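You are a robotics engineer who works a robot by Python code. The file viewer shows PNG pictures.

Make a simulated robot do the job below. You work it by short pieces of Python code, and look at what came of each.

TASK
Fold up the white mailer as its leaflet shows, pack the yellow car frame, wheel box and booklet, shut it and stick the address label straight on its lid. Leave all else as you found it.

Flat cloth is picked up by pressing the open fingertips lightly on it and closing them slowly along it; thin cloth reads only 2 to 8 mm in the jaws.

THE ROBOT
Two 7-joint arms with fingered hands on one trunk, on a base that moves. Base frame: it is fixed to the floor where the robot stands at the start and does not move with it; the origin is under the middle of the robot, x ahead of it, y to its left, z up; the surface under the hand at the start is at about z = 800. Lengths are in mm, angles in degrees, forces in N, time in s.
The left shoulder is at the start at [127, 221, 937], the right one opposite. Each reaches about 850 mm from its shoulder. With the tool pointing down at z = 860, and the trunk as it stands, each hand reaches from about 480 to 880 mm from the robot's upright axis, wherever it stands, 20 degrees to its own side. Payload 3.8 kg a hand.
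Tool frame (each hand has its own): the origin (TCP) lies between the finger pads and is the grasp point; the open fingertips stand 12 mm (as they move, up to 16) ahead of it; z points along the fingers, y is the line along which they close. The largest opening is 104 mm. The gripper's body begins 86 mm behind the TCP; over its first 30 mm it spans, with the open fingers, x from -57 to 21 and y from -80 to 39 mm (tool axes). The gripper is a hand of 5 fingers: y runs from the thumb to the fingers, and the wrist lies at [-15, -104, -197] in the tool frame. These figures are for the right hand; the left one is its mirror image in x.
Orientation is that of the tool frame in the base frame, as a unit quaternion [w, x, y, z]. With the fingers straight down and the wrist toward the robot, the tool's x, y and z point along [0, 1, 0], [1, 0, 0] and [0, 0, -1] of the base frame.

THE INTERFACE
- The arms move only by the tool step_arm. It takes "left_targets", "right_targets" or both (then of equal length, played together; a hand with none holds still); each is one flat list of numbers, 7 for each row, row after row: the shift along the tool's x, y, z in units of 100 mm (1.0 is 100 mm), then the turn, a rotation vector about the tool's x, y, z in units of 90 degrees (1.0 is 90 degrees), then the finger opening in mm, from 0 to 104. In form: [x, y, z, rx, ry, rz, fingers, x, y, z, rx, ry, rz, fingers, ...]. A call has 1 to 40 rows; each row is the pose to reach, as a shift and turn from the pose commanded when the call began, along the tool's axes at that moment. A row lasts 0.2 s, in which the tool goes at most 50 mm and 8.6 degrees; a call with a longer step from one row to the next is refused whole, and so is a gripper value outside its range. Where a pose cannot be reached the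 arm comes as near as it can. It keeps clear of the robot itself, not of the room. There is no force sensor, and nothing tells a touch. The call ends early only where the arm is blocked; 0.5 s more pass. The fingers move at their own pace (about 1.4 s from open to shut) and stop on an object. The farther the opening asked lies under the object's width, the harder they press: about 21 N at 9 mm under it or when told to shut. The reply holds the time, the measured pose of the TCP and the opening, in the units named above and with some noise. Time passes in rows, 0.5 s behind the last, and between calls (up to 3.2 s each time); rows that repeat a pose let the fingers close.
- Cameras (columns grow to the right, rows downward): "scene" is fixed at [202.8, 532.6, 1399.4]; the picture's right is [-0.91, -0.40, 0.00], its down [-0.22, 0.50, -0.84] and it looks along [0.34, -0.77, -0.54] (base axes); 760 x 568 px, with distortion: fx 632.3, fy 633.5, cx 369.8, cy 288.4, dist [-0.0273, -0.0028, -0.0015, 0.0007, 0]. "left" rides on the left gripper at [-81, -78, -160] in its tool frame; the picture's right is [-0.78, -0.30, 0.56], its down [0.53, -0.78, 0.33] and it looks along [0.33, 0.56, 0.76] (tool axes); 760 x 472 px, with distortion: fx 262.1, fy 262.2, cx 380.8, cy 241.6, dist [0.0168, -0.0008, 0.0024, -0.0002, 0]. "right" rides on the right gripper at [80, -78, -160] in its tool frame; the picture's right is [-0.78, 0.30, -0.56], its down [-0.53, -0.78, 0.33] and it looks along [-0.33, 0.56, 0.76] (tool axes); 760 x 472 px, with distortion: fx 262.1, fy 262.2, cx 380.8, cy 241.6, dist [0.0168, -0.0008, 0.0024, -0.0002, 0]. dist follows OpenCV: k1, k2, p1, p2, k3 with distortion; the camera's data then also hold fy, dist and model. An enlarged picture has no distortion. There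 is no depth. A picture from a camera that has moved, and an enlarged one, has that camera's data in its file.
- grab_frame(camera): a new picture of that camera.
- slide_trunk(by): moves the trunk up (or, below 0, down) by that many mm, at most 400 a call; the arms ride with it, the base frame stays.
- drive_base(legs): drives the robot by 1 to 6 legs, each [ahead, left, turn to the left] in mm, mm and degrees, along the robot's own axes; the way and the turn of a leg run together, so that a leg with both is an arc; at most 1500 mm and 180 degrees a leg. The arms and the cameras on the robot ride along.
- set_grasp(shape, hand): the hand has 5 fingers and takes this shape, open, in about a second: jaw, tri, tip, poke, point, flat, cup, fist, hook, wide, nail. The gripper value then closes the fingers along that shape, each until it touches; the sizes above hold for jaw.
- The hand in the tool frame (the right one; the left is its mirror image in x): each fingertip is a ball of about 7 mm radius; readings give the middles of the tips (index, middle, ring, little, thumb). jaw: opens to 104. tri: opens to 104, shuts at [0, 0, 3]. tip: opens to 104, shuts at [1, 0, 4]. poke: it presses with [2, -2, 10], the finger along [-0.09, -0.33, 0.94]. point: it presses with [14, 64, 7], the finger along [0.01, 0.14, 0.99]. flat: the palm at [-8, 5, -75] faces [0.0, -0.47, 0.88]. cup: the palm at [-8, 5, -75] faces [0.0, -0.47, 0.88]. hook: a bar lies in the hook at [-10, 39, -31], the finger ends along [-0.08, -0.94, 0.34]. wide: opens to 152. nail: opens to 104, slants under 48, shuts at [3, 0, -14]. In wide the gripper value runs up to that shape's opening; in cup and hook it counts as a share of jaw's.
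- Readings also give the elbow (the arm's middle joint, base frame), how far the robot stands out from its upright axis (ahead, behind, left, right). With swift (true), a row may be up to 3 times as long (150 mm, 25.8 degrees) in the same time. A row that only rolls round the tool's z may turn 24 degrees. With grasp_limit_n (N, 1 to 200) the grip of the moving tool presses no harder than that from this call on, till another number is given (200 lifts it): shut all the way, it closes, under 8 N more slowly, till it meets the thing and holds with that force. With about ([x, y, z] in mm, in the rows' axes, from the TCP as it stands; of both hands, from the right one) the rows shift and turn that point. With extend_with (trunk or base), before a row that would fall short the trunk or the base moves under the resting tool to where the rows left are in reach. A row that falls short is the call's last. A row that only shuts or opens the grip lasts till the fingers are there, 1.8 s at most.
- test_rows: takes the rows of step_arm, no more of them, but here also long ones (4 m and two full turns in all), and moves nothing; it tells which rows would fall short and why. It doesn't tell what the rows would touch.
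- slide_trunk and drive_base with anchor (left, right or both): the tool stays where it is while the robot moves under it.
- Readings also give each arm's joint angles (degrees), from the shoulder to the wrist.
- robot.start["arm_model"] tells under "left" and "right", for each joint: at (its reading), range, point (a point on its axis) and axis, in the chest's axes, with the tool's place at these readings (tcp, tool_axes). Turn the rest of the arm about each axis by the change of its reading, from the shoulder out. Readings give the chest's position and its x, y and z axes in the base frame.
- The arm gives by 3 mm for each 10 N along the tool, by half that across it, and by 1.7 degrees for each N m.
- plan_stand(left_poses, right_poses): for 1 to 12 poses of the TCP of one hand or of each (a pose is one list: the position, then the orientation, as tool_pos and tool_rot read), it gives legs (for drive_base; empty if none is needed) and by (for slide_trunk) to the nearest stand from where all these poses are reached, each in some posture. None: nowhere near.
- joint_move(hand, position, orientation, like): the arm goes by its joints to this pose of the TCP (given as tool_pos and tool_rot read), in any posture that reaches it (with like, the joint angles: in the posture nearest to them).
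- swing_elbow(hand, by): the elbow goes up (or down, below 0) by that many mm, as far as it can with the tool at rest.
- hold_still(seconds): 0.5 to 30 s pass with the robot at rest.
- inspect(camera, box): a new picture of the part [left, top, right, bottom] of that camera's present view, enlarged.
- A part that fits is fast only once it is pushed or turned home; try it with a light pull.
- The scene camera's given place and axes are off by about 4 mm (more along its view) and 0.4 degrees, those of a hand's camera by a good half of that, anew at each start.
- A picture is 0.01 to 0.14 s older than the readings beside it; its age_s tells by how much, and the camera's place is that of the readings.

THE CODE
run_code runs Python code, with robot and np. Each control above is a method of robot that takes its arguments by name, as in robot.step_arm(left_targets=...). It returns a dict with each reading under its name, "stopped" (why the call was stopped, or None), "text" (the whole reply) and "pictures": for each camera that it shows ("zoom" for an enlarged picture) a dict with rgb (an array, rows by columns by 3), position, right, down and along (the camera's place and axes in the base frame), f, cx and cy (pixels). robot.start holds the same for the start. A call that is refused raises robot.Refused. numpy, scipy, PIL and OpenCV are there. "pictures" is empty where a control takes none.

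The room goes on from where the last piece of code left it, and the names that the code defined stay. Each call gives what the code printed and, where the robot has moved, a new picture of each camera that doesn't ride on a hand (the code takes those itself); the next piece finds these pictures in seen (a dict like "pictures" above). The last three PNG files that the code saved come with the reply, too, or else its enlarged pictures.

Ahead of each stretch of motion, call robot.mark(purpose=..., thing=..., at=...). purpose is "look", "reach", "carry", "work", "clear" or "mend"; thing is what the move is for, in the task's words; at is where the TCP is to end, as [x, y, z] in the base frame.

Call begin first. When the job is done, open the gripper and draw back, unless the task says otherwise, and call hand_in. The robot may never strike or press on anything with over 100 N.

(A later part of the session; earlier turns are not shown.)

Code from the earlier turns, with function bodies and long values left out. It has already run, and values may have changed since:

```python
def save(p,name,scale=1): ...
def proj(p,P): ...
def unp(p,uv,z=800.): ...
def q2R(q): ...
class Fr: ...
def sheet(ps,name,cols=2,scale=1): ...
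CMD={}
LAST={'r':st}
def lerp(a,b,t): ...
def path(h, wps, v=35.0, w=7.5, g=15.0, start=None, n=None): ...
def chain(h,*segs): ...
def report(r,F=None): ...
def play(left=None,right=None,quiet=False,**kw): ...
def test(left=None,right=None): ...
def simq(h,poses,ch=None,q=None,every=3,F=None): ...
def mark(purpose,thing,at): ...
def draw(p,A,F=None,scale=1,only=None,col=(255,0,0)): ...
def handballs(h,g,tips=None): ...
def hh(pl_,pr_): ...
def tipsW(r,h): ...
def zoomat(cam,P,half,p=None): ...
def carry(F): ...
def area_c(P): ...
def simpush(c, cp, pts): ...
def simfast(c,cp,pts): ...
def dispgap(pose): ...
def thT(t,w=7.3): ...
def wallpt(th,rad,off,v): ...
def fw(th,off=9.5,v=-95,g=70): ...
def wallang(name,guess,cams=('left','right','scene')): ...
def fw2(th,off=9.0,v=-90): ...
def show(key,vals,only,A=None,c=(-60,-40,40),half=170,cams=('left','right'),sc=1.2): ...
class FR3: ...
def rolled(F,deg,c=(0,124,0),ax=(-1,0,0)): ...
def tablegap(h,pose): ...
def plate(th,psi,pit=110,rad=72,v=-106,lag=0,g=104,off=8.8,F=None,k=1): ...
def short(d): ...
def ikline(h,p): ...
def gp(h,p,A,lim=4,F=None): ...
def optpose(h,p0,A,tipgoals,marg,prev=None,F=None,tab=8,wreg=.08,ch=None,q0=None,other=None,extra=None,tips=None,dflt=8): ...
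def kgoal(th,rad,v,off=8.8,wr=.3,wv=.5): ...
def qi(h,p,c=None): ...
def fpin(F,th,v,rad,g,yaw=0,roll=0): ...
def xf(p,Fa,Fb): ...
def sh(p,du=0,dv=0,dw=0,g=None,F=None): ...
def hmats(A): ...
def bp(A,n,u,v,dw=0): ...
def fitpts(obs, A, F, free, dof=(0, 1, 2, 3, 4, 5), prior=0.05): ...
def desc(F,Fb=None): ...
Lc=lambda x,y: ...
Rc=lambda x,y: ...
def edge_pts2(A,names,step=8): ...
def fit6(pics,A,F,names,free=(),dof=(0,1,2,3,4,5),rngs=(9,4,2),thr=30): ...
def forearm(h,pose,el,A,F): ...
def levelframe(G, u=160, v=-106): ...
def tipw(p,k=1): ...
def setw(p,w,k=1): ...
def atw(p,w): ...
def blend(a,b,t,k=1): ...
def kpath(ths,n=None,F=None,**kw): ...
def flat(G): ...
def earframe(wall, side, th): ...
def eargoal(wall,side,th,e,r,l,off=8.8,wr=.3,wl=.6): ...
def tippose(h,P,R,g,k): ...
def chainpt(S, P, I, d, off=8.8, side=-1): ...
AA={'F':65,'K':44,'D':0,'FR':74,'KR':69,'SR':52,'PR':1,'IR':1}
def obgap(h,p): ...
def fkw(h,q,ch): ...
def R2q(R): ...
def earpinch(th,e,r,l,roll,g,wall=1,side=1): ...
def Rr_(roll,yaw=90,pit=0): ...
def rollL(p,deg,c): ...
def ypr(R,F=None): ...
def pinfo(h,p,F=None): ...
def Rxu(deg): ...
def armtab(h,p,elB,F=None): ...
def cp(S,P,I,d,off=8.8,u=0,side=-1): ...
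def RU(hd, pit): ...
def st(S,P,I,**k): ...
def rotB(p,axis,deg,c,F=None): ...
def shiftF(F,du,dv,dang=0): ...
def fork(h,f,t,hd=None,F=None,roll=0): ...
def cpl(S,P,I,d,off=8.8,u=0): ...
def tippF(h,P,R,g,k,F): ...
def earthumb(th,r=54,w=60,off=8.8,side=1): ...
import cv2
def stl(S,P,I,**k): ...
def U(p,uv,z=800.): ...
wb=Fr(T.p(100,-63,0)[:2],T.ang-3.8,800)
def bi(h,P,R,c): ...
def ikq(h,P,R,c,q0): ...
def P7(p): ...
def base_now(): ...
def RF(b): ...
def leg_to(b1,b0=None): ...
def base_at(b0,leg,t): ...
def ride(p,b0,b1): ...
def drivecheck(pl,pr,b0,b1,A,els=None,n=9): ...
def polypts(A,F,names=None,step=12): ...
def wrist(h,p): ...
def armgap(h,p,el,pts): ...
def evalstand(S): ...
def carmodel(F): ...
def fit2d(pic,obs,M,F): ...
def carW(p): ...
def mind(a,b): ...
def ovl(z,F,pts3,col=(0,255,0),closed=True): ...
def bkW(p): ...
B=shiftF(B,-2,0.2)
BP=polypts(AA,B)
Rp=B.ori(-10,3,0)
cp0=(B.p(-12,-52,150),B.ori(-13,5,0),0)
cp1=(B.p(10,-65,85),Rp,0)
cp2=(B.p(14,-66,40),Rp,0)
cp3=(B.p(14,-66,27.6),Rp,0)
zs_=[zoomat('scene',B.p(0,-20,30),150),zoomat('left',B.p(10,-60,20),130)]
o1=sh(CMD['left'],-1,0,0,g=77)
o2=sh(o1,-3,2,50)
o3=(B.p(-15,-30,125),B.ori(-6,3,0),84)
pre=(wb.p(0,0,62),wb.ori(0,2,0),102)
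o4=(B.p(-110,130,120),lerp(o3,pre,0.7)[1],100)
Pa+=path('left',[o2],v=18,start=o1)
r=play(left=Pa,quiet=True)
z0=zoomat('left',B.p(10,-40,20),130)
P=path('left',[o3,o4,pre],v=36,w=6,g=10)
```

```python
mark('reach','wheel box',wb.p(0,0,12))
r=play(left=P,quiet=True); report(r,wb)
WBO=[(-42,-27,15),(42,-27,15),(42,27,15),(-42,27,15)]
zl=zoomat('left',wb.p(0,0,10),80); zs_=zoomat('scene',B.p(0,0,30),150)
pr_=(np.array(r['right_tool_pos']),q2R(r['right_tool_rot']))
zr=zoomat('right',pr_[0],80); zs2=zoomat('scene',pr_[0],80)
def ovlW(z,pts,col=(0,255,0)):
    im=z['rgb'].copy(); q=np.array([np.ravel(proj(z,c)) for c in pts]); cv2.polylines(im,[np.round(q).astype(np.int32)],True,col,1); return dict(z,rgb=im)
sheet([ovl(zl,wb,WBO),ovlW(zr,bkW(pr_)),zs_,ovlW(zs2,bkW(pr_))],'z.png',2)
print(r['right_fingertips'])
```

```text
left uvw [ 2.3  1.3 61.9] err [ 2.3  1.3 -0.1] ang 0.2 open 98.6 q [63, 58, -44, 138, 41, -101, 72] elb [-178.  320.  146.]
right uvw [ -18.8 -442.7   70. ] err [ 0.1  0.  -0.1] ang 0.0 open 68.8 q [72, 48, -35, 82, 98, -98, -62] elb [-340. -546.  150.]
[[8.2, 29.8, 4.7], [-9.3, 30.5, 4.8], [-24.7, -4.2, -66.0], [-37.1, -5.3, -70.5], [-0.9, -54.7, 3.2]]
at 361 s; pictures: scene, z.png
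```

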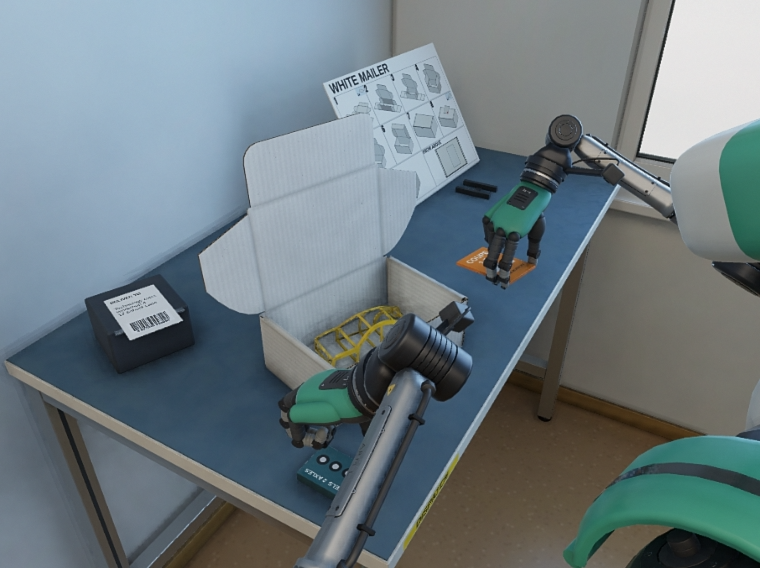

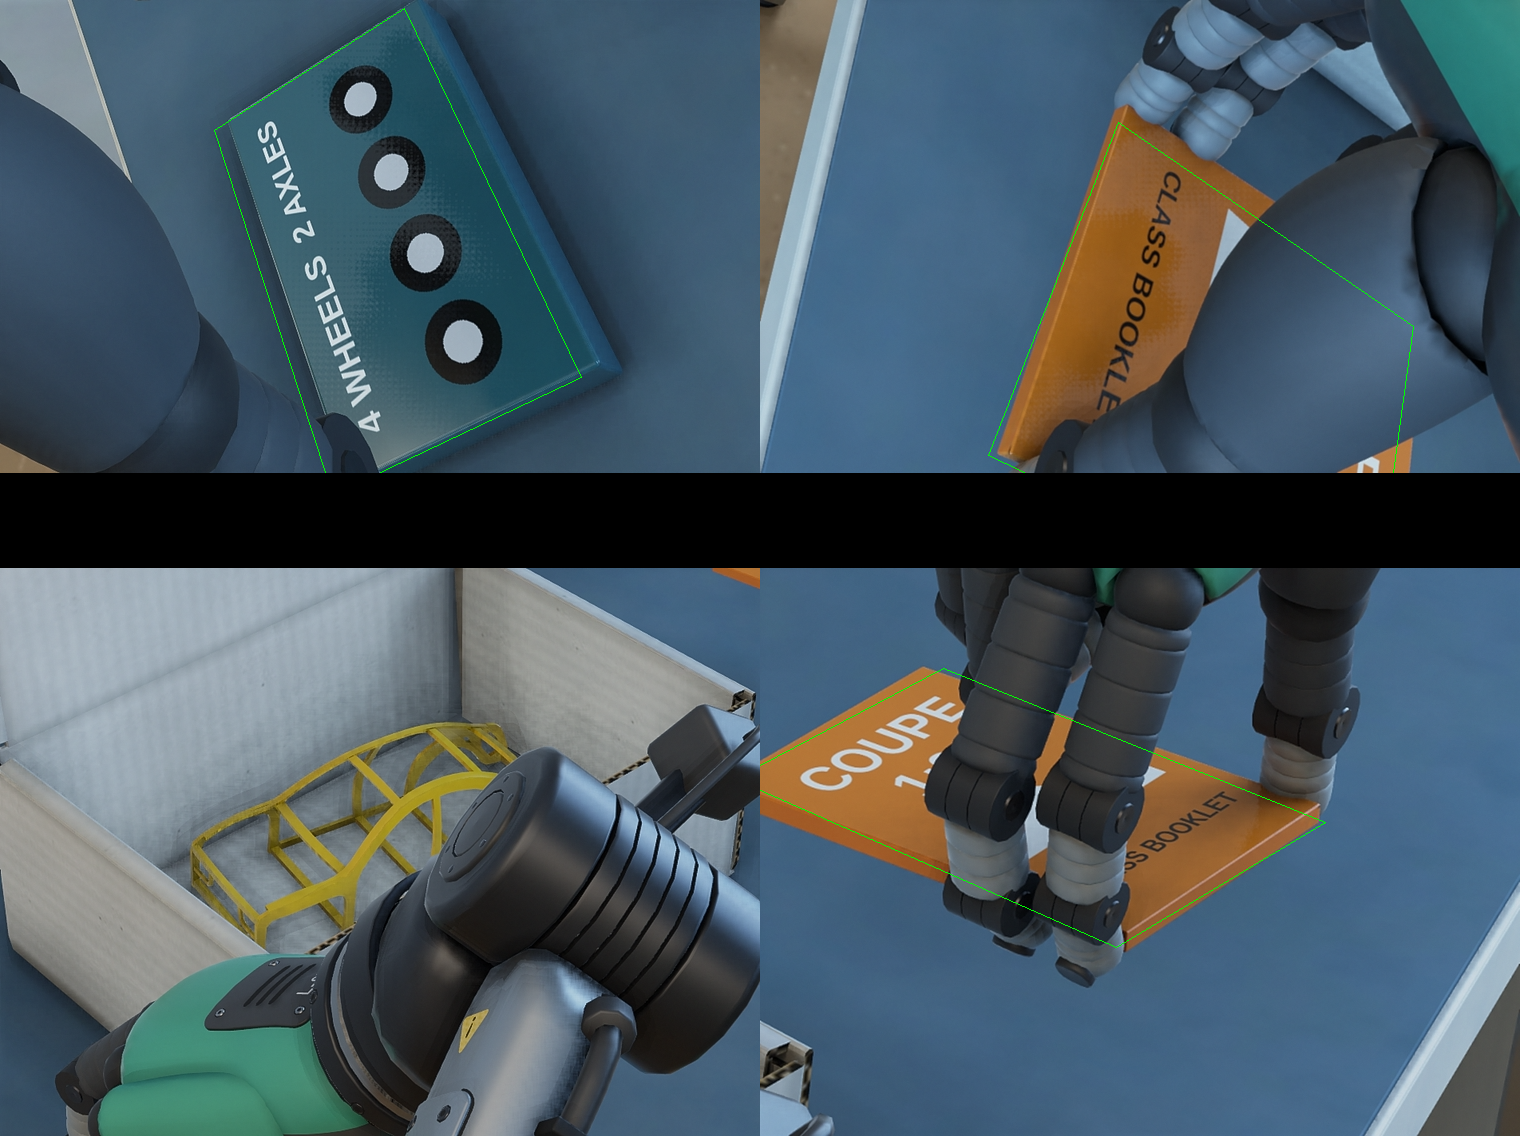

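```python
wb=shiftF(wb,0.7,-2.5)
w1=(wb.p(-1.5,-1,12.5),wb.ori(0,1.2,0),103)
P=path('left',[w1],v=14)
r=play(left=P+[P[-1]],quiet=True); report(r,wb)
print(np.round([wb.inv(t) for t in tipsW(r,'left')],1)[[0,1,4]])
wc=(w1[0],w1[1],0)
r=play(left=[wc]*4,grasp_limit_n=10,quiet=True); report(r,wb)
tp=np.array([wb.inv(t) for t in tipsW(r,'left')]); print(np.round(tp,1)[[0,1,4]])
Pm=np.array(r['left_tool_pos']); Rm=q2R(r['left_tool_rot'])
du=((tp[0,0]+tp[1,0])/2+tp[4,0])/2
WBT=np.array([Rm.T@(wb.p(u+du,v,w)-Pm) for w in (0,15) for u,v,_ in WBO])
def wbW(p): return np.array([p[0]+p[1]@c for c in WBT])
if 76<r['left_opening']<88:
    mark('carry','wheel box',B.p(-42,48,16))
    r=play(left=path('left',[sh(wc,0,0,24,F=wb)],v=8),quiet=True); report(r,wb)
pm=(np.array(r['left_tool_pos']),q2R(r['left_tool_rot']))
sheet([ovlW(zoomat('left',pm[0],80),wbW(pm)[4:]),ovlW(zoomat('scene',pm[0],90),wbW(pm)[4:])],'z.png',2)
```

```text
left uvw [-0.   0.1 12.2] err [ 1.5  1.1 -0.3] ang 0.3 open 98.6 q [58, 59, -50, 137, 34, -96, 74] elb [-190.  325.  132.]
right uvw [ -19.6 -439.8   70.4] err [-0.1  0.4  0.3] ang 0.0 open 68.0 q [72, 47, -35, 82, 98, -98, -62] elb [-341. -544.  150.]
[[ 58.7  -9.2  10.3]
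 [ 58.2   8.5   9.1]
 [-59.5   0.5   9.5]]
left uvw [-0.   0.1 12.1] err [ 1.5  1.1 -0.4] ang 0.3 open 78.3 q [58, 59, -50, 137, 34, -96, 74] elb [-190.  325.  132.]
right uvw [ -19.5 -439.9   70.3] err [0.  0.3 0.2] ang 0.0 open 68.0 q [72, 47, -35, 82, 98, -98, -62] elb [-341. -544.  150.]
[[ 50.5  -9.3  10.4]
 [ 49.9   9.2   8.8]
 [-45.2   0.9   8. ]]
left uvw [-2.1 -0.4 36.4] err [-0.6  0.6 -0.1] ang 0.2 open 78.1 q [60, 58, -47, 137, 38, -99, 73] elb [-183.  325.  140.]
right uvw [ -19.5 -439.9   70.2] err [0.  0.3 0.1] ang 0.0 open 69.2 q [72, 47, -35, 82, 98, -98, -62] elb [-341. -544.  150.]
at 366 s; pictures: scene, z.png
```

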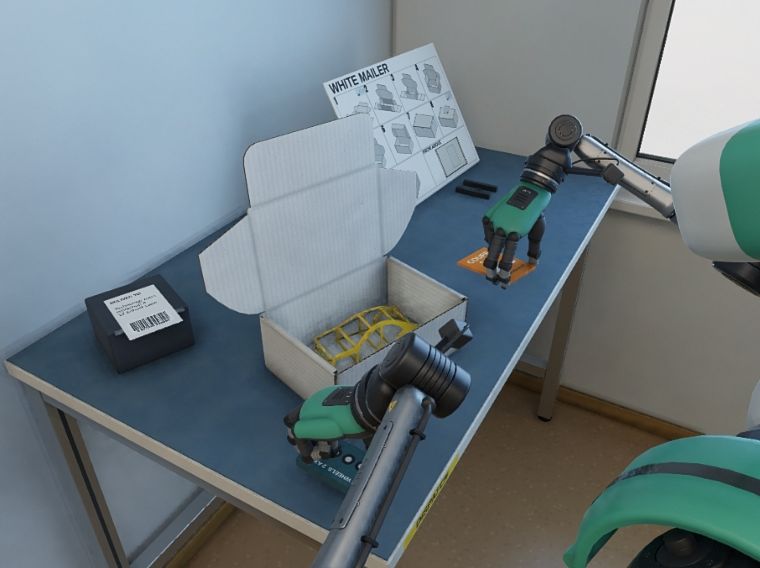

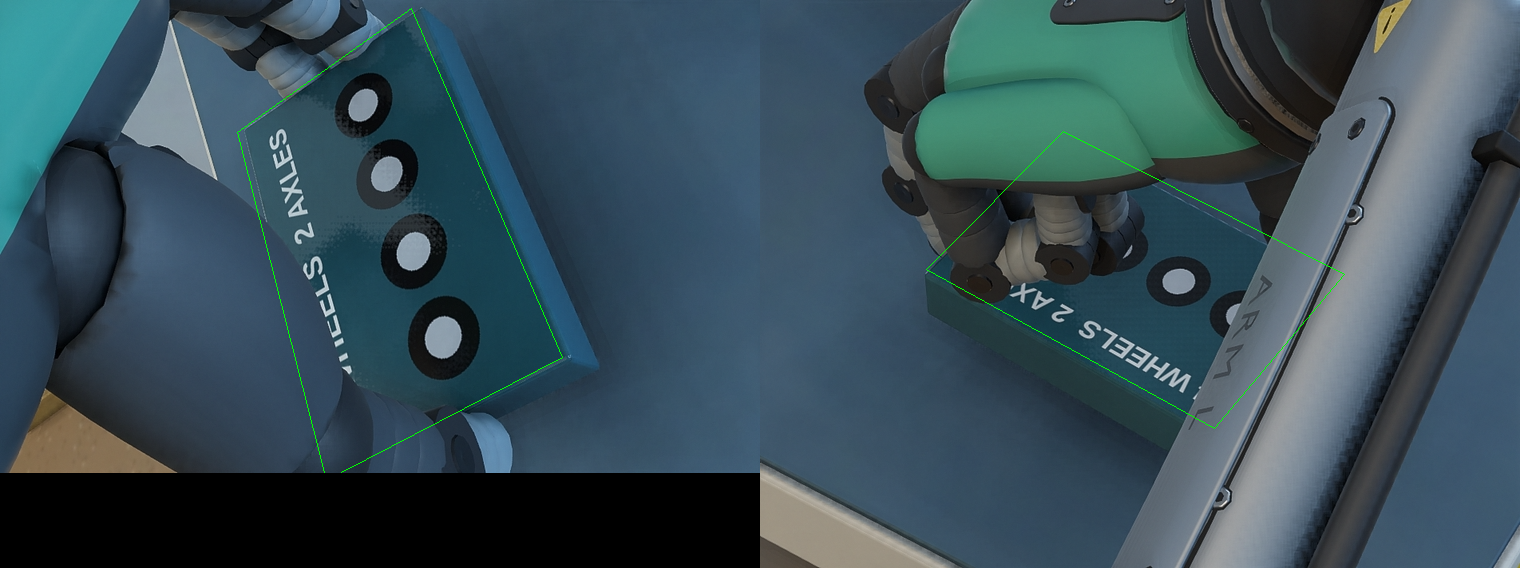

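```python
Rw=B.ori(-90,1.2,0)
for v in (42,46,50): print(v,{k:x for k,x in gp('left',(B.p(-39,v,15.5),Rw,94),AA,10).items() if not k.startswith(('f2','f3'))})
t3=(B.p(-39,45,15.2),Rw,0); t2=(B.p(-39,45,30),Rw,0); t1=(B.p(-39,45,105),Rw,0)
t0=(wb.p(5,-25,118),lerp(CMD['left'],t1,0.45)[1],0)
tm=(B.p(-70,85,125),lerp(CMD['left'],t1,0.85)[1],0)
P=chain('left',([t0,tm,t1,t2],dict(v=24,w=8)),([t3],dict(v=5)))
print(len(P))
for p in P: print(np.round(B.inv(p[0])),mind(wbW(p),BP),{k:v for k,v in gp('left',(p[0],p[1],82),AA,8).items() if not k.startswith(('f2','f3'))},hh((p[0],p[1],82),(CMD['right'][0],CMD['right'][1],84))[0])
simq('left',P,every=5); print(test(left=P)[:22])
```

```text
42 {'f1-base': 2, 'f0-base': 3, 'th-base': 1}
46 {'f1-base': 2, 'f0-base': 3, 'th-base': 1, 'th-IL': 6}
50 {'f1-base': 2, 'f0-base': 3, 'th-base': 1, 'th-FL': 7, 'th-IL': 2}
20
[-147.  172.   50.] 32 {} 313
[-145.  168.   63.] 26 {} 328
[-143.  164.   77.] 23 {} 332
[-141.  161.   90.] 23 {} 324
[-139.  157.  104.] 27 {} 316
[-137.  154.  117.] 32 {} 308
[-125.  141.  119.] 19 {} 290
[-113.  128.  121.] 19 {} 272
[-100.  116.  122.] 25 {} 256
[-88. 103. 123.] 24 {} 240
[-75.  90. 124.] 23 {} 225
[-62.  75. 120.] 19 {} 207
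[-49.  58. 112.] 11 {} 187
[-39.  45. 100.] 18 {} 171
[-39.  45.  76.] 21 {} 169
[-39.  45.  53.] 34 {} 170
[-39.  45.  30.] 21 {} 173
[-39.  45.  25.] 17 {} 174
[-39.  45.  20.] 15 {'f1-base': 7, 'f0-base': 7, 'th-base': 6} 176
[-39.  45.  15.] 13 {'f1-base': 2, 'f0-base': 2, 'th-base': 1} 177
0 [61, 60, -45, 137, 43, -94, 66] 0.0 0.0 [-406.  452.  148.]
5 [67, 62, -36, 129, 73, -81, 23] 0.0 0.0 [-403.  459.  171.]
10 [78, 39, -42, 99, 87, -86, -22] 0.0 0.0 [-317.  381.  157.]
15 [78, 26, -48, 79, 88, -87, -48] 0.0 0.0 [-287.  321.  142.]
19 [75, 27, -49, 78, 87, -83, -51] 0.0 0.0 [-295.  322.  127.]
every row is in reach
left fingertips at the last pose, as now bent (base frame): [[456.0, -119.0, 812.0], [472.0, -127.0, 812.0], [510.0, -81.0, 881.0], [521.0, -86.0, 885.0], [503.0, -36.0, 811.0]]
every row is in reach
at 366 s; pictures: scene
```

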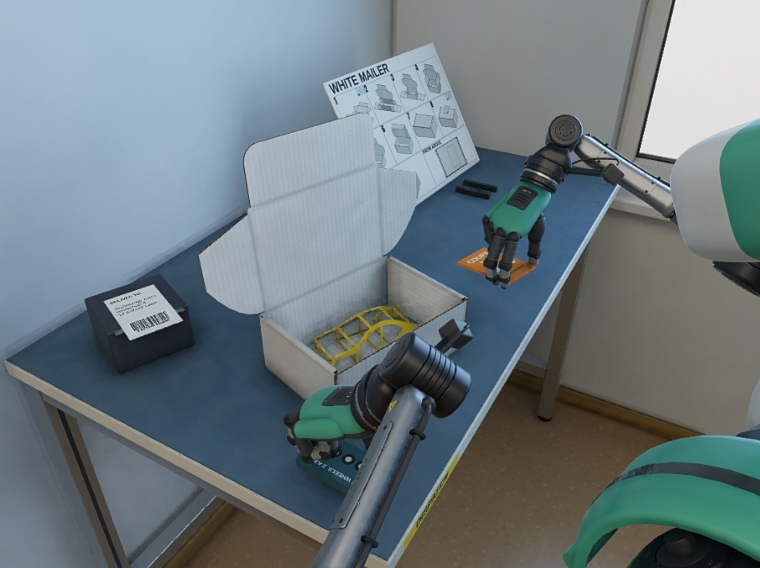

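```python
t1=(B.p(-39,45,113),Rw,0)
P=chain('left',([t0,tm,t1,t2],dict(v=24,w=8)),([t3],dict(v=5)))
mark('carry','wheel box',t3[0])
r=play(left=P,quiet=True); report(r)
pm=(np.array(r['left_tool_pos']),q2R(r['left_tool_rot']))
zs_=[zoomat('scene',B.p(0,20,30),150),zoomat('left',B.p(-20,30,20),120)]
sheet(zs_,'z.png',2)
print(np.round([B.inv(x) for x in wbW(pm)],1).min(0),np.round([B.inv(x) for x in wbW(pm)],1).max(0))
```

```text
left uvw [-38.2  44.8  16.3] err [ 0.8 -0.2  1.1] ang 0.4 open 78.1 q [75, 27, -50, 78, 88, -83, -51] elb [-294.  326.  131.]
right uvw [ -62.2 -255.4   70.2] err [0.1 0.4 0.1] ang 0.0 open 68.3 q [72, 47, -35, 82, 98, -97, -62] elb [-350. -433.  150.]
[-65.6   0.    4. ] [-10.9  84.5  19.4]
at 370 s; pictures: scene, z.png
```

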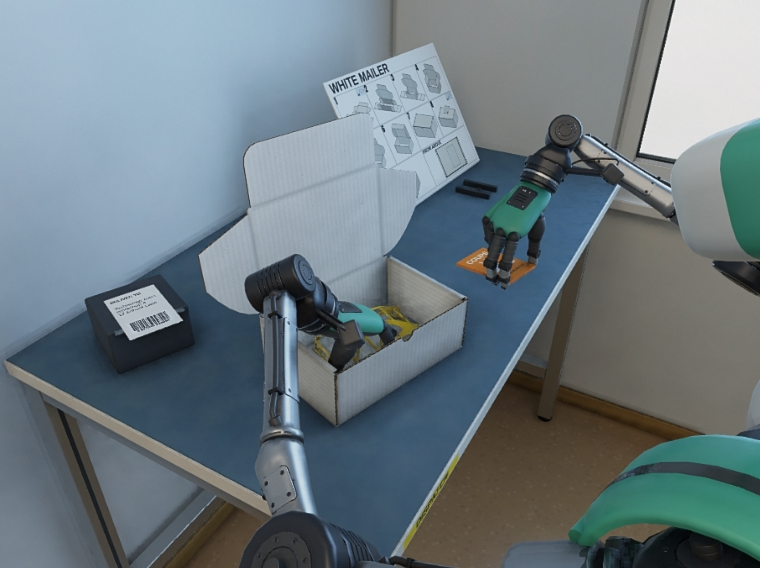

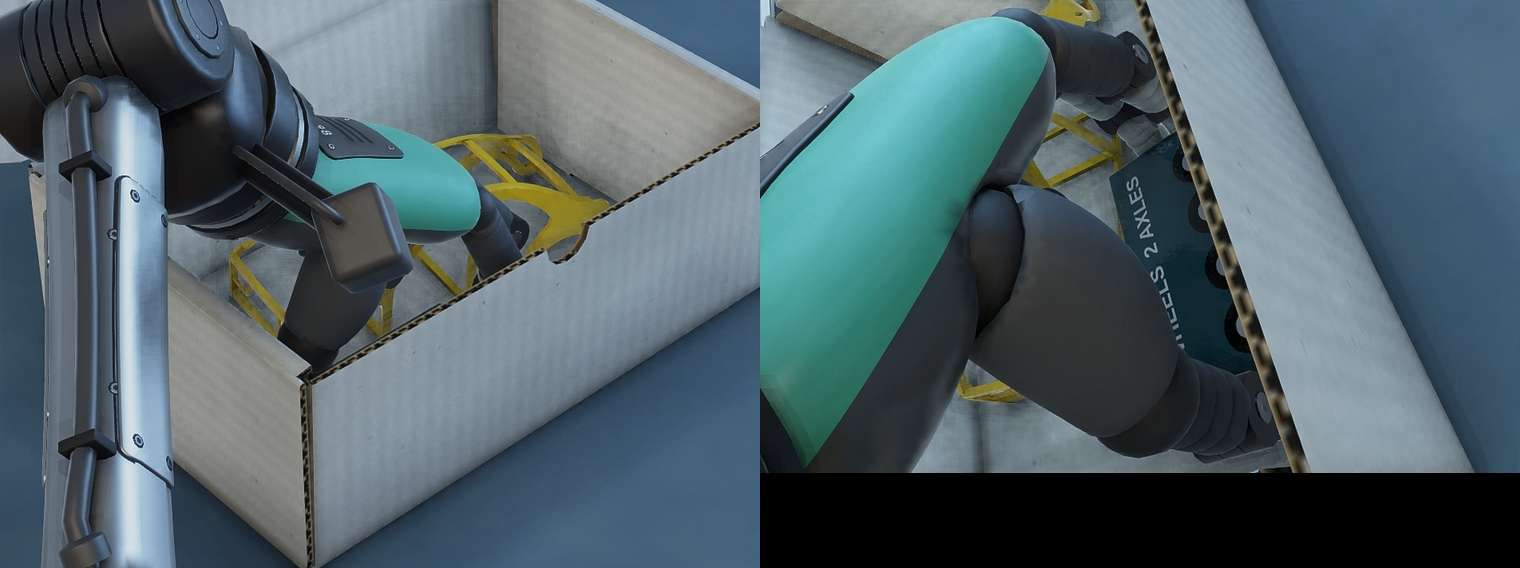

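```python
o1=sh(CMD['left'],0,-2.5,0.5,g=96)
o2=sh(o1,0,0,95)
o3=(B.p(-55,205,165),B.ori(-95,0,0),96)
print(np.round(B.R.T@Rr_(30,-95,0),2), np.round(B.R.T@B.ori(-95,0,30),2),np.round(B.R.T@B.ori(-95,0,-30),2))
P=[o1,o1,o1]+path('left',[sh(o1,0,0,25)],v=12,start=o1)
P+=path('left',[o2,o3],v=32,start=P[-1])
print([{k:v for k,v in gp('left',p,AA,5).items() if not k.startswith(('f2','f3')) and 'base' not in k} for p in P],test(left=P)[:22])
mark('clear','wheel box',o3[0])
r=play(left=P,quiet=True); report(r)
zs_=[zoomat('scene',B.p(0,20,30),150),zoomat('left',B.p(0,20,20),140)]
sheet(zs_,'z.png',2)
```

```text
[[ 0.86 -0.08  0.5 ]
 [-0.09 -1.   -0.  ]
 [ 0.5  -0.04 -0.87]] [[ 0.86 -0.09  0.5 ]
 [-0.08 -1.   -0.04]
 [ 0.5   0.   -0.87]] [[ 0.86 -0.09 -0.5 ]
 [-0.08 -1.    0.04]
 [-0.5   0.   -0.87]]
every row is in reach
left fingertips at the last pose, as now bent (base frame): [[502.0, 36.0, 961.0], [518.0, 28.0, 961.0], [559.0, 68.0, 1031.0], [569.0, 63.0, 1035.0], [556.0, 115.0, 962.0]]
[{}, {}, {}, {}, {}, {}, {}, {}, {}, {}, {}, {}, {}, {}] every row is in reach

left uvw [-55.8 205.6 163.9] err [-0.8  0.6 -1.1] ang 0.5 open 96.7 q [87, 40, -39, 75, 100, -107, -58] elb [-310.  386.  200.]
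right uvw [ -62.2 -255.7   70.1] err [0.1 0.  0. ] ang 0.0 open 69.2 q [71, 47, -35, 82, 98, -97, -62] elb [-351. -432.  153.]
at 373 s; pictures: scene, z.png
```

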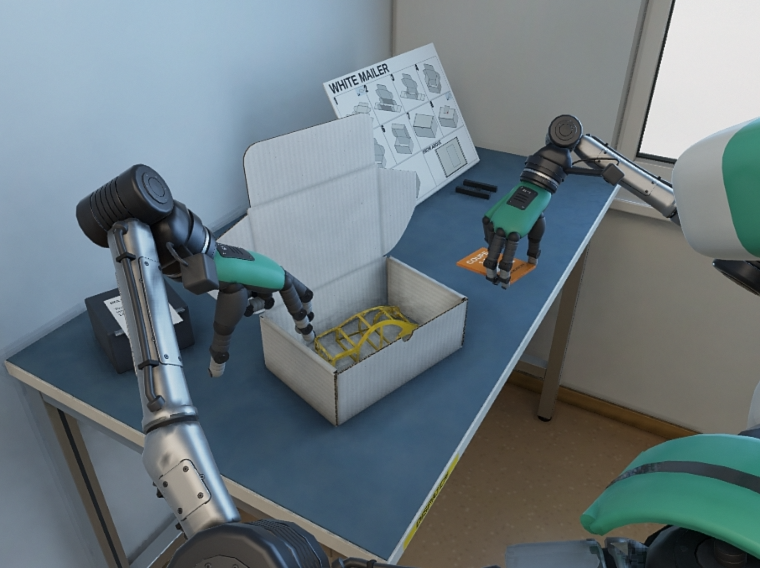

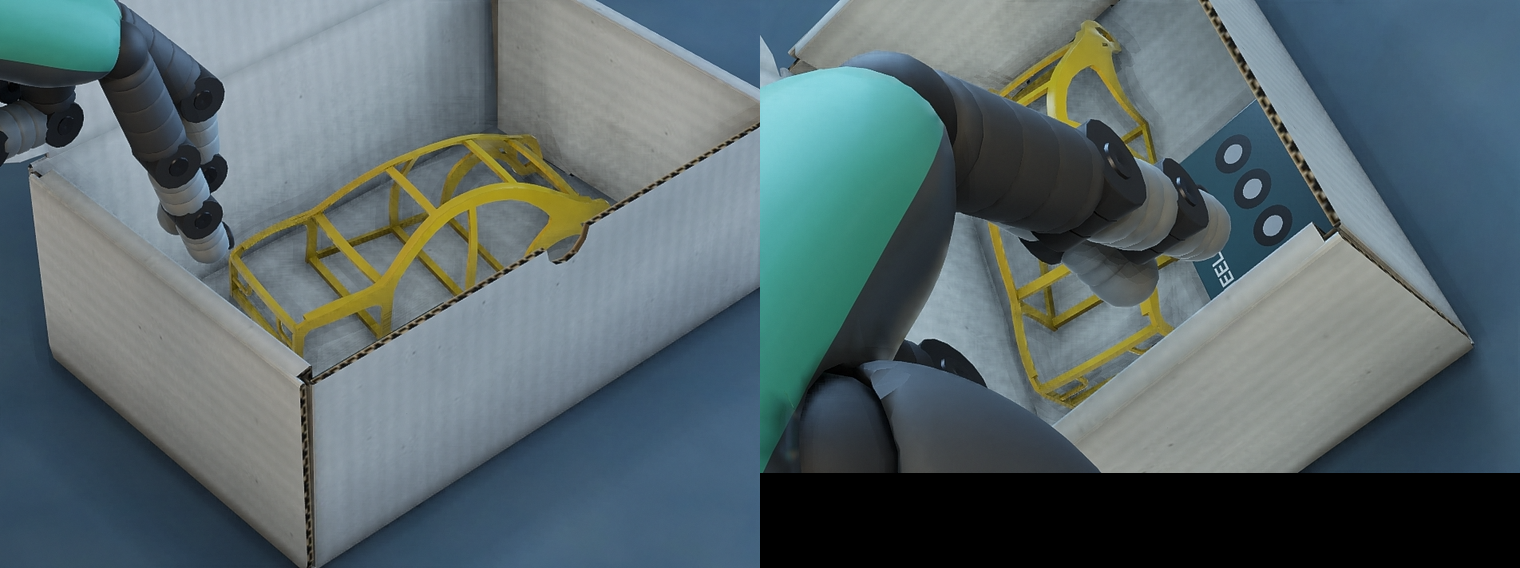

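```python
z=zs_[0]
for nm,uv,w in [('cowl near',(385,283),31),('cowl far',(318,213),31),('nose near',(300,320),27),('nose far',(233,252),27),('fbar near',(440,208),48),('tail far',(535,140),22)]:
    print(nm,np.round(B.inv(unp(z,uv,800+w)),1))
r_=LAST['r']
# booklet's underside in the tool frame, refitted: droop about 4 deg
BKT=np.array([[14,-49,5.5],[-90,-49,11.5],[-90,25,11.5],[14,25,5.5]],float)
def bkW(p): return np.array([p[0]+p[1]@c for c in BKT])
Rb=RU(90,-6)
Rb=rotB((B.O,Rb,0),(0,-1,0),7,(0,0,0))[1]
pb3=(B.p(-46,60,31.0),Rb,0)
print(pinfo('right',pb3)); print(np.round([B.inv(x) for x in bkW(pb3)],1))
def gpt(h,p,A,lim=8): return {k:v for k,v in gp(h,p,A,lim).items() if not k.startswith(('f2','f3'))}
print(gpt('right',(pb3[0],Rb,46),AA,10),gpt('right',(sh(pb3,0,-12,0)[0],Rb,82),AA,10))
```

```text
cowl near [-1.5 19.6 31. ]
cowl far [51.7  9.6 31. ]
nose near [ 7.4 56.  27. ]
nose far [58.9 48.6 27. ]
fbar near [  3.6 -14.4  48. ]
tail far [  37.9 -102.4   22. ]
('P', [-46.0, 60.0, 31.0], 'head', 89, 'y', [0.01, 0.99, -0.1], 'z', [0.12, -0.1, -0.99], 'g', 0, 'thumb', [-46.0, 52.0, 29.0], 'idx', [-51.0, 67.0, 26.0], 'mid', [-35.0, 67.0, 28.0])
[[-59.9  10.7  28.9]
 [ 44.1  10.1  35.7]
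 [ 45.   83.7  28. ]
 [-58.9  84.3  21.3]]
{'f1-FL': -7, 'f0-FL': 5, 'f1-SL': -3, 'f0-SL': 8, 'f1-PL': -1, 'f0-PL': 4, 'f1-IL': -10, 'f0-IL': 0} {'f1-FL': 1, 'f1-SL': 4, 'f1-PL': 7, 'f1-IL': -4, 'f0-IL': 8}
at 373 s; pictures: none, as the robot has not moved
```

```python
def RB(yaw,pit,roll):
    R=B.ori(90,pit,0)
    R=rotB((B.O,R,0),(0,-1,0),roll,(0,0,0))[1]
    return rotB((B.O,R,0),(0,0,1),yaw,(0,0,0))[1]
for yaw,pit,v in [(12,-3,50),(12,-5,48),(15,-4,49)]:
    Rb=RB(yaw,pit,5); pb3=(B.p(-40,v,35),Rb,0)
    C=np.array([B.inv(x) for x in bkW(pb3)])
    n=np.cross(C[1]-C[0],C[3]-C[0]); hgt=lambda u,v_: C[0][2]-(n[0]*(u-C[0][0])+n[1]*(v_-C[0][1]))/n[2]
    ve=C[0][1]+(C[1][1]-C[0][1])*(0-C[0][0])/(C[1][0]-C[0][0])
    print(yaw,pit,v,np.round(C).tolist(),'edge v at u=0',round(ve),'h',round(hgt(0,ve),1),round(hgt(7,56),1),round(hgt(-62,70),1),gpt('right',(pb3[0],Rb,46),AA,10),gpt('right',(pb3[0]-Rb[:,1]*8,Rb,80),AA,10))
```

```text
12 -3 50 [[-43.0, -1.0, 31.0], [59.0, 20.0, 34.0], [44.0, 93.0, 30.0], [-58.0, 71.0, 27.0]] edge v at u=0 8 h 32.2 30.3 26.9 {'f1-FL': 4, 'f1-SL': 8, 'f1-PL': 7, 'f1-IL': 0} {'f1-FL': 8, 'f1-IL': 4}
12 -5 48 [[-43.0, -3.0, 33.0], [59.0, 18.0, 36.0], [44.0, 90.0, 29.0], [-58.0, 69.0, 26.0]] edge v at u=0 6 h 33.9 30.2 25.9 {'f1-FL': 5, 'f1-SL': 9, 'f1-PL': 8, 'f1-IL': 1} {'f1-FL': 9, 'f1-IL': 4}
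15 -4 49 [[-41.0, -2.0, 32.0], [60.0, 24.0, 35.0], [41.0, 96.0, 30.0], [-59.0, 69.0, 27.0]] edge v at u=0 9 h 33.0 30.5 26.4 {'f0-F': 10, 'f1-FL': 5, 'f1-SL': 9, 'f1-PL': 8, 'f1-IL': 1} {'f1-FL': 9, 'f1-IL': 4}
at 373 s; pictures: none, as the robot has not moved
```

```python
Rb=RB(13,-3.5,6)
pb3=(B.p(-39,47,32),Rb,0); pb2=(B.p(-39,47,48),Rb,0); pb1=(B.p(-41,40,112),RB(10,-1,4),0)
pb0=(B.p(-58,-215,128),RB(0,1,0),0); pbm=(B.p(-48,-20,132),RB(6,0,2),0)
P=chain('right',([pb0,pbm,pb1,pb2],dict(v=22,w=5)),([pb3],dict(v=5)))
lw=(B.p(-45,235,190),Rr_(28,-98,0),96)
PL=path('left',[lw],n=8); PL+= [PL[-1]]*(len(P)-len(PL))
def dense(pts,n=8):
    return np.array([pts[i]+(pts[(i+1)%4]-pts[i])*t for i in range(4) for t in np.linspace(0,1,n)])
for p,l in zip(P,PL): print(np.round(B.inv(p[0])),mind(dense(bkW(p)),BP),gpt('right',(p[0],p[1],50),AA,6),hh(l,(p[0],p[1],60))[0])
print(test(left=PL,right=P)[:22])
```

```text
[ -61. -243.   88.] 92 {} 325
[ -60. -231.  106.] 76 {} 315
[ -58. -218.  124.] 64 {} 304
[ -57. -198.  128.] 55 {} 288
[ -56. -176.  129.] 38 {} 271
[ -55. -155.  129.] 29 {} 253
[ -54. -133.  130.] 30 {} 235
[ -53. -111.  130.] 30 {} 217
[-52. -89. 131.] 31 {} 195
[-50. -67. 131.] 33 {} 173
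[-49. -45. 131.] 40 {} 152
[-48. -23. 132.] 42 {} 130
[-46.  -3. 126.] 37 {} 111
[-44.  18. 119.] 33 {} 92
[-41.  39. 112.] 30 {} 75
[-40.  42.  92.] 27 {} 79
[-40.  45.  70.] 35 {} 82
[-39.  47.  48.] 37 {'f1-PL': 4, 'f1-IL': 2} 89
[-39.  47.  44.] 38 {'f1-PL': 6, 'f1-IL': 2} 91
[-39.  47.  40.] 37 {'f1-IL': 2} 93
[-39.  47.  36.] 34 {'f1-IL': 2} 95
[-39.  47.  32.] 31 {'f1-IL': 2} 97
every row is in reach
left fingertips at the last pose, as now bent (base frame): [[523.0, 56.0, 979.0], [536.0, 47.0, 987.0], [554.0, 104.0, 1050.0], [560.0, 101.0, 1062.0], [586.0, 147.0, 991.0]]
right fingertips at the last pose, as now bent (base frame): [[481.0, -46.0, 825.0], [498.0, -48.0, 826.0], [502.0, -79.0, 900.0], [513.0, -81.0, 906.0], [474.0, -130.0, 832.0]]
every row is in reach
at 373 s; pictures: scene
```

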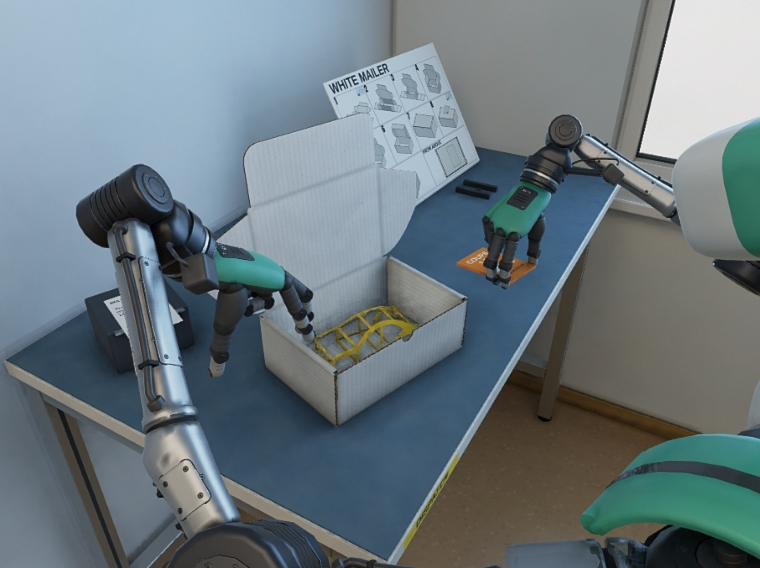

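```python
mark('carry','booklet',pb3[0])
r=play(left=PL,right=P)
zs_=[zoomat('scene',B.p(0,20,40),150),zoomat('left',B.p(0,40,30),130),zoomat('right',B.p(-20,40,20),110)]
sheet(zs_,'z.png',2)
print(np.round([B.inv(t) for t in tipsW(r,'right')],1)[[0,1,4]])
```

```text
left uvw [-46.1 236.7 191.1] err [-1.1  1.7  1.1] ang 0.3 open 96.7 q [78, 53, -31, 95, 97, -91, -72] elb [-364.  433.  186.]
right uvw [-42.1  48.   32.2] err [-3.1  1.   0.2] ang 0.5 open 70.6 q [83, 10, -56, 70, 81, -83, -55] elb [-261. -261.  151.]
[[-56.5  75.3  25.4]
 [-40.7  79.4  27. ]
 [-30.1  -6.3  33. ]]
at 378 s; pictures: scene, z.png
```

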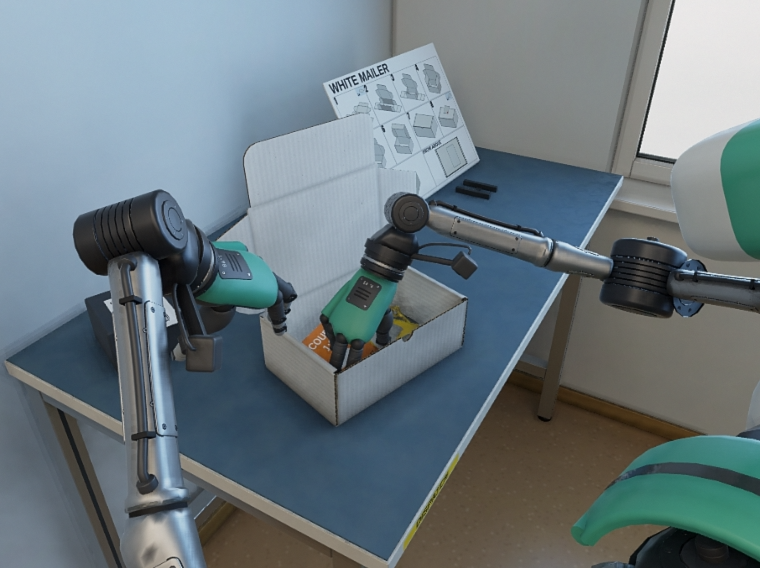

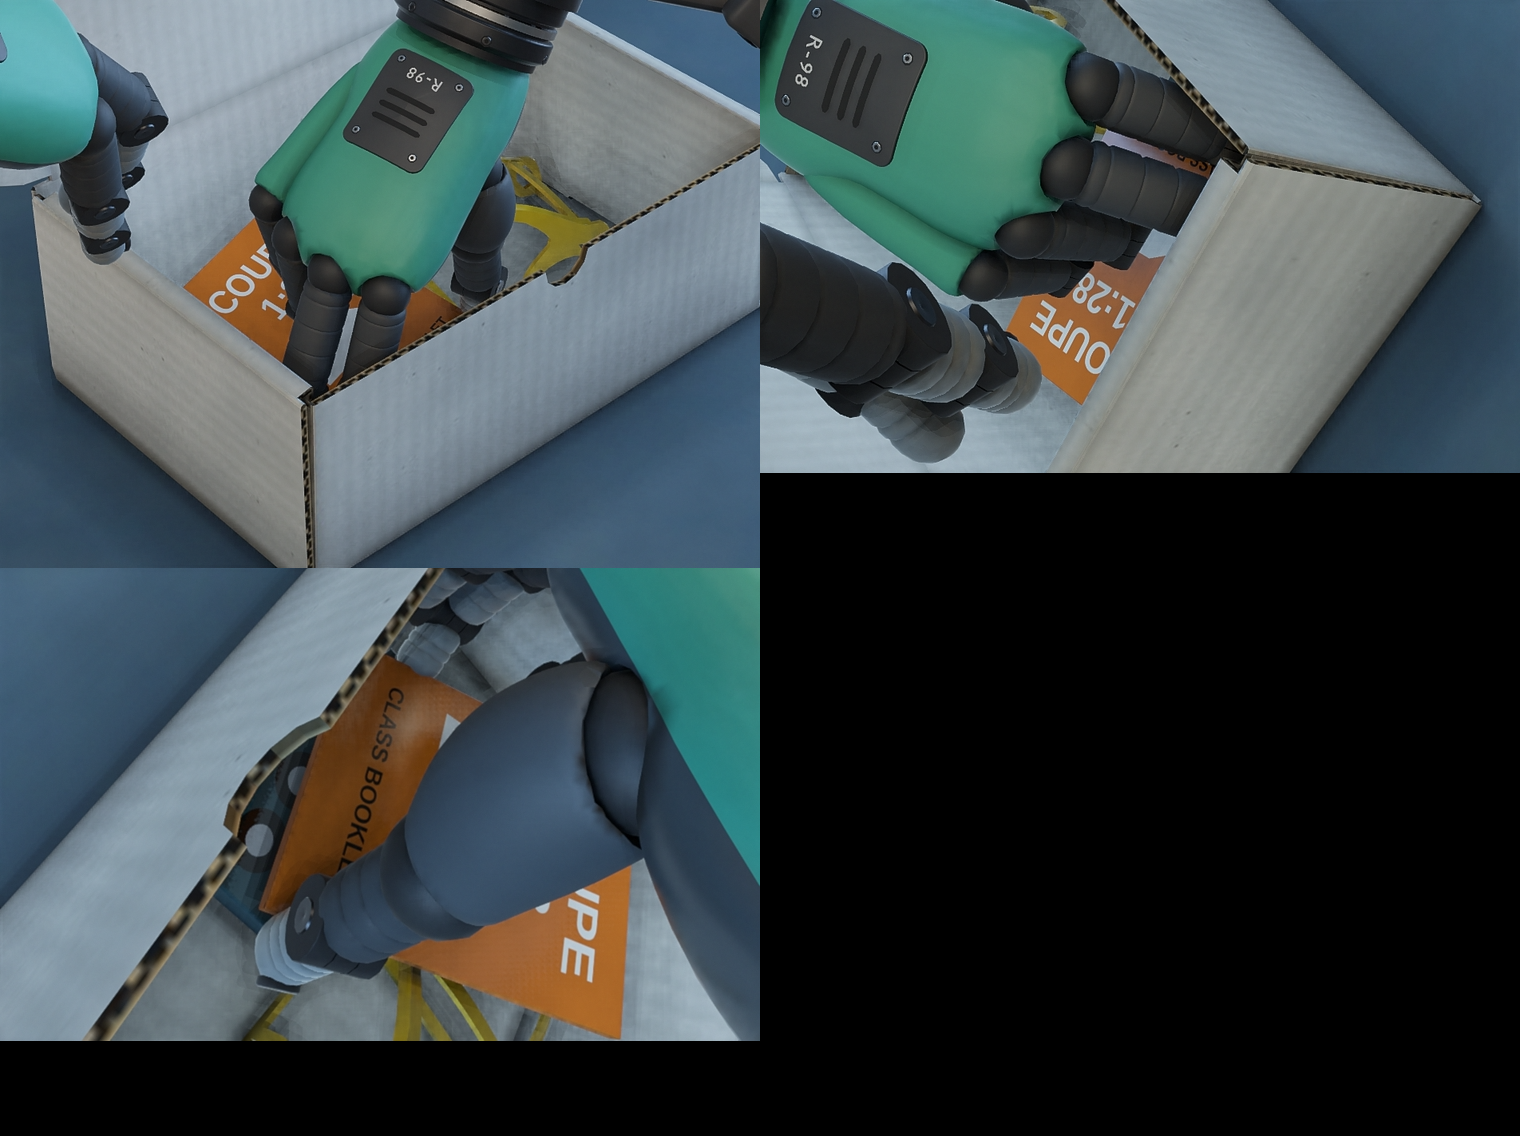

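```python
p=CMD['right']
o1=(p[0]-p[1][:,1]*6+np.array([0,0,-1.5]),p[1],82); o2=(p[0]-p[1][:,1]*12+np.array([0,0,-1.5]),p[1],92)
o3=sh(o2,3,0,30); o4=(B.p(-35,10,135),RB(6,0,12),92)
P=[o1,o2,o2,o2]+path('right',[o3],v=12,start=o2)+path('right',[o4],v=30,start=o3)
print([gpt('right',p,AA,3) for p in P])
mark('clear','booklet',o4[0])
r=play(right=P)
zs_=[zoomat('scene',B.p(0,20,40),150),zoomat('left',B.p(0,20,30),140),zoomat('right',B.p(0,20,20),140)]
sheet(zs_,'z.png',2)
hb=handballs(60); print(type(hb),len(hb)); print(hb if not isinstance(hb,tuple) else [np.round(x,1).tolist() if not isinstance(x[0],str) else x for x in hb])
```

```text
[{}, {}, {}, {}, {}, {}, {}, {}, {}, {}]
left uvw [-46.1 236.8 190.9] err [-1.1  1.8  0.9] ang 0.3 open 96.7 q [78, 54, -30, 95, 97, -91, -72] elb [-364.  433.  186.]
right uvw [-36.6  10.6 134. ] err [-1.6  0.6 -1. ] ang 0.3 open 92.4 q [87, 17, -48, 81, 82, -87, -46] elb [-262. -294.  175.]
Traceback (most recent call last):
  File "code230", line 11, in <module>
    hb=handballs(60); print(type(hb),len(hb)); print(hb if not isinstance(hb,tuple) else [np.round(x,1).tolist() if not isinstance(x[0],str) else x for x in hb])
TypeError: handballs() missing 1 required positional argument: 'g'
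at 380 s; pictures: scene, z.png
```

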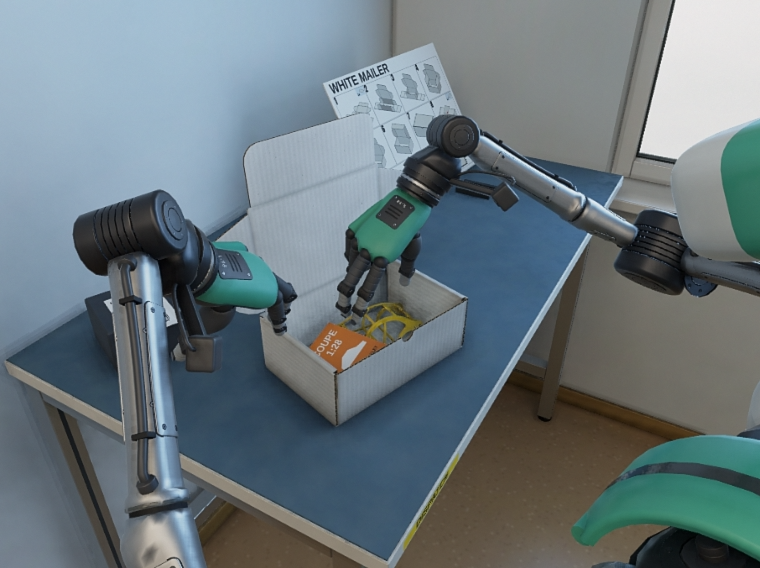

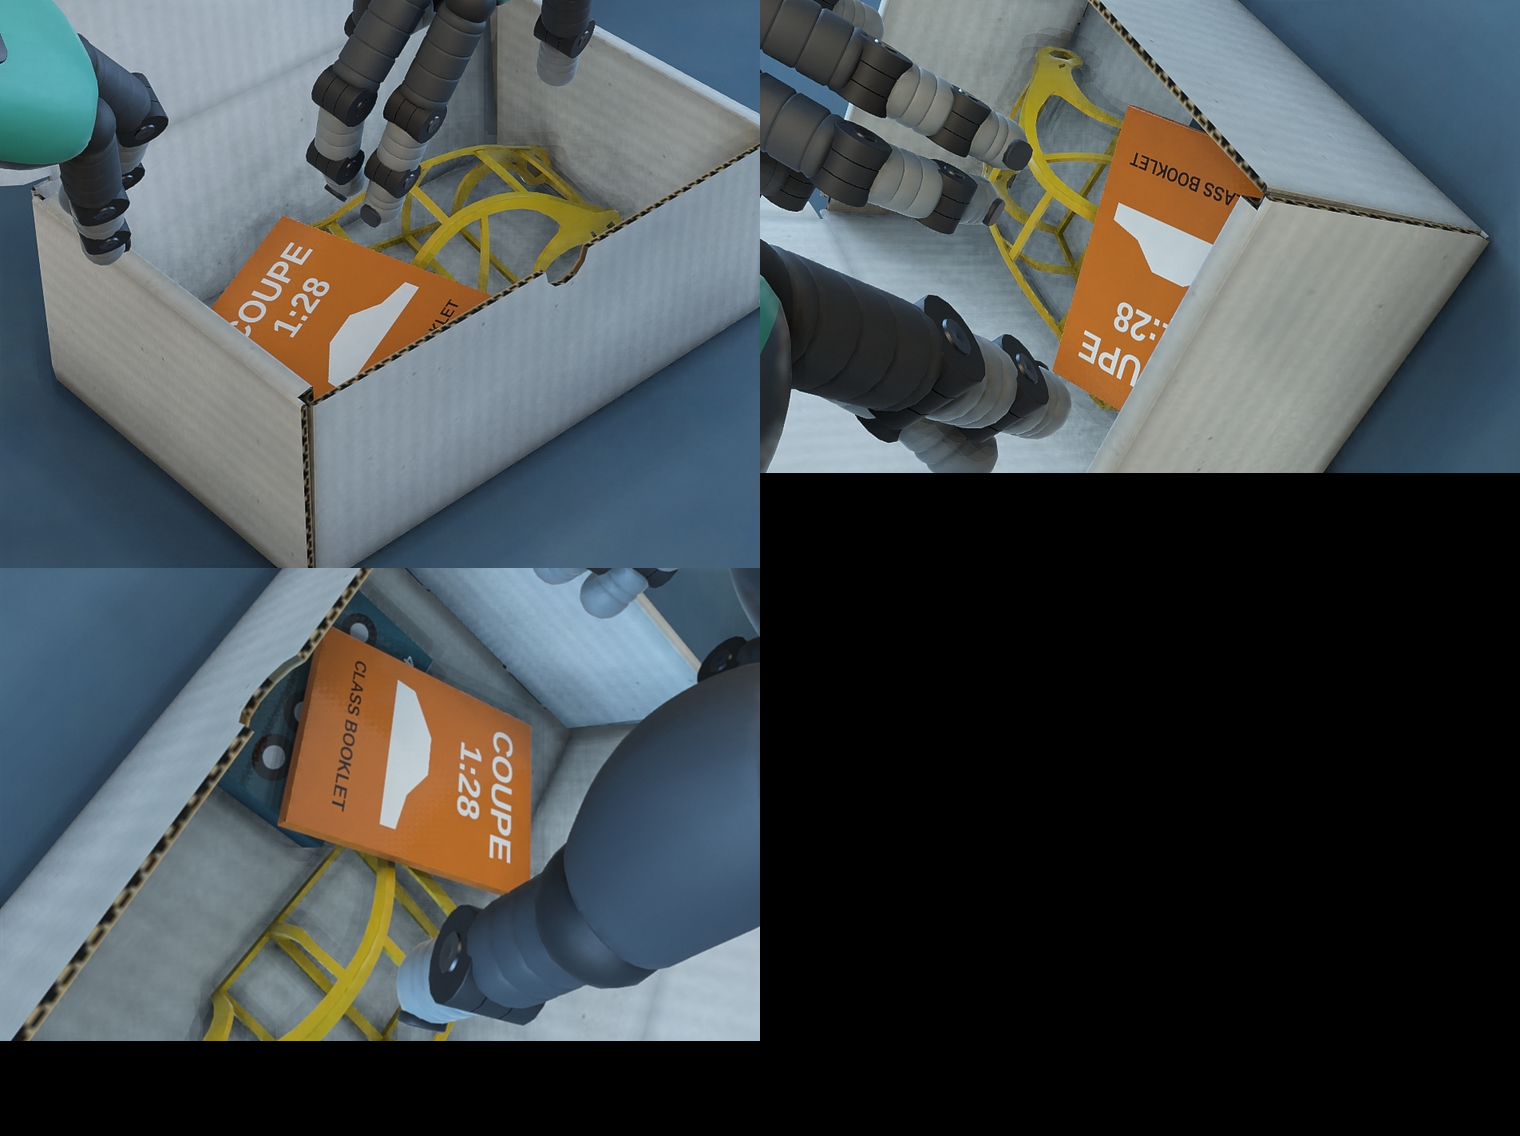

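```python
za=zoomat('scene',B.p(10,-105,20),60); zb_=zoomat('left',B.p(10,-105,20),60); zc_=zoomat('right',B.p(-10,-100,20),70)
sheet([za,zb_,zc_,draw(za,AA)],'z.png',2)
z=zs_[2]
print([np.round(B.inv(unp(z,uv,800+w)),1).tolist() for uv,w in [((322,55),24),((528,150),33),((283,255),33)]])
hb=handballs('right',60); print(type(hb),len(hb))
print(hb[0][:3] if isinstance(hb,tuple) else hb[:3])
```

```text
[[-59.4, 57.6, 24.0], [33.9, 83.9, 33.0], [-34.4, -8.2, 33.0]]
<class 'tuple'> 3
[[ 10.          31.         -80.        ]
 [  9.71428571  32.78571429 -74.04120879]
 [  9.42857143  34.57142857 -68.08241758]]
at 380 s; pictures: z.png
```

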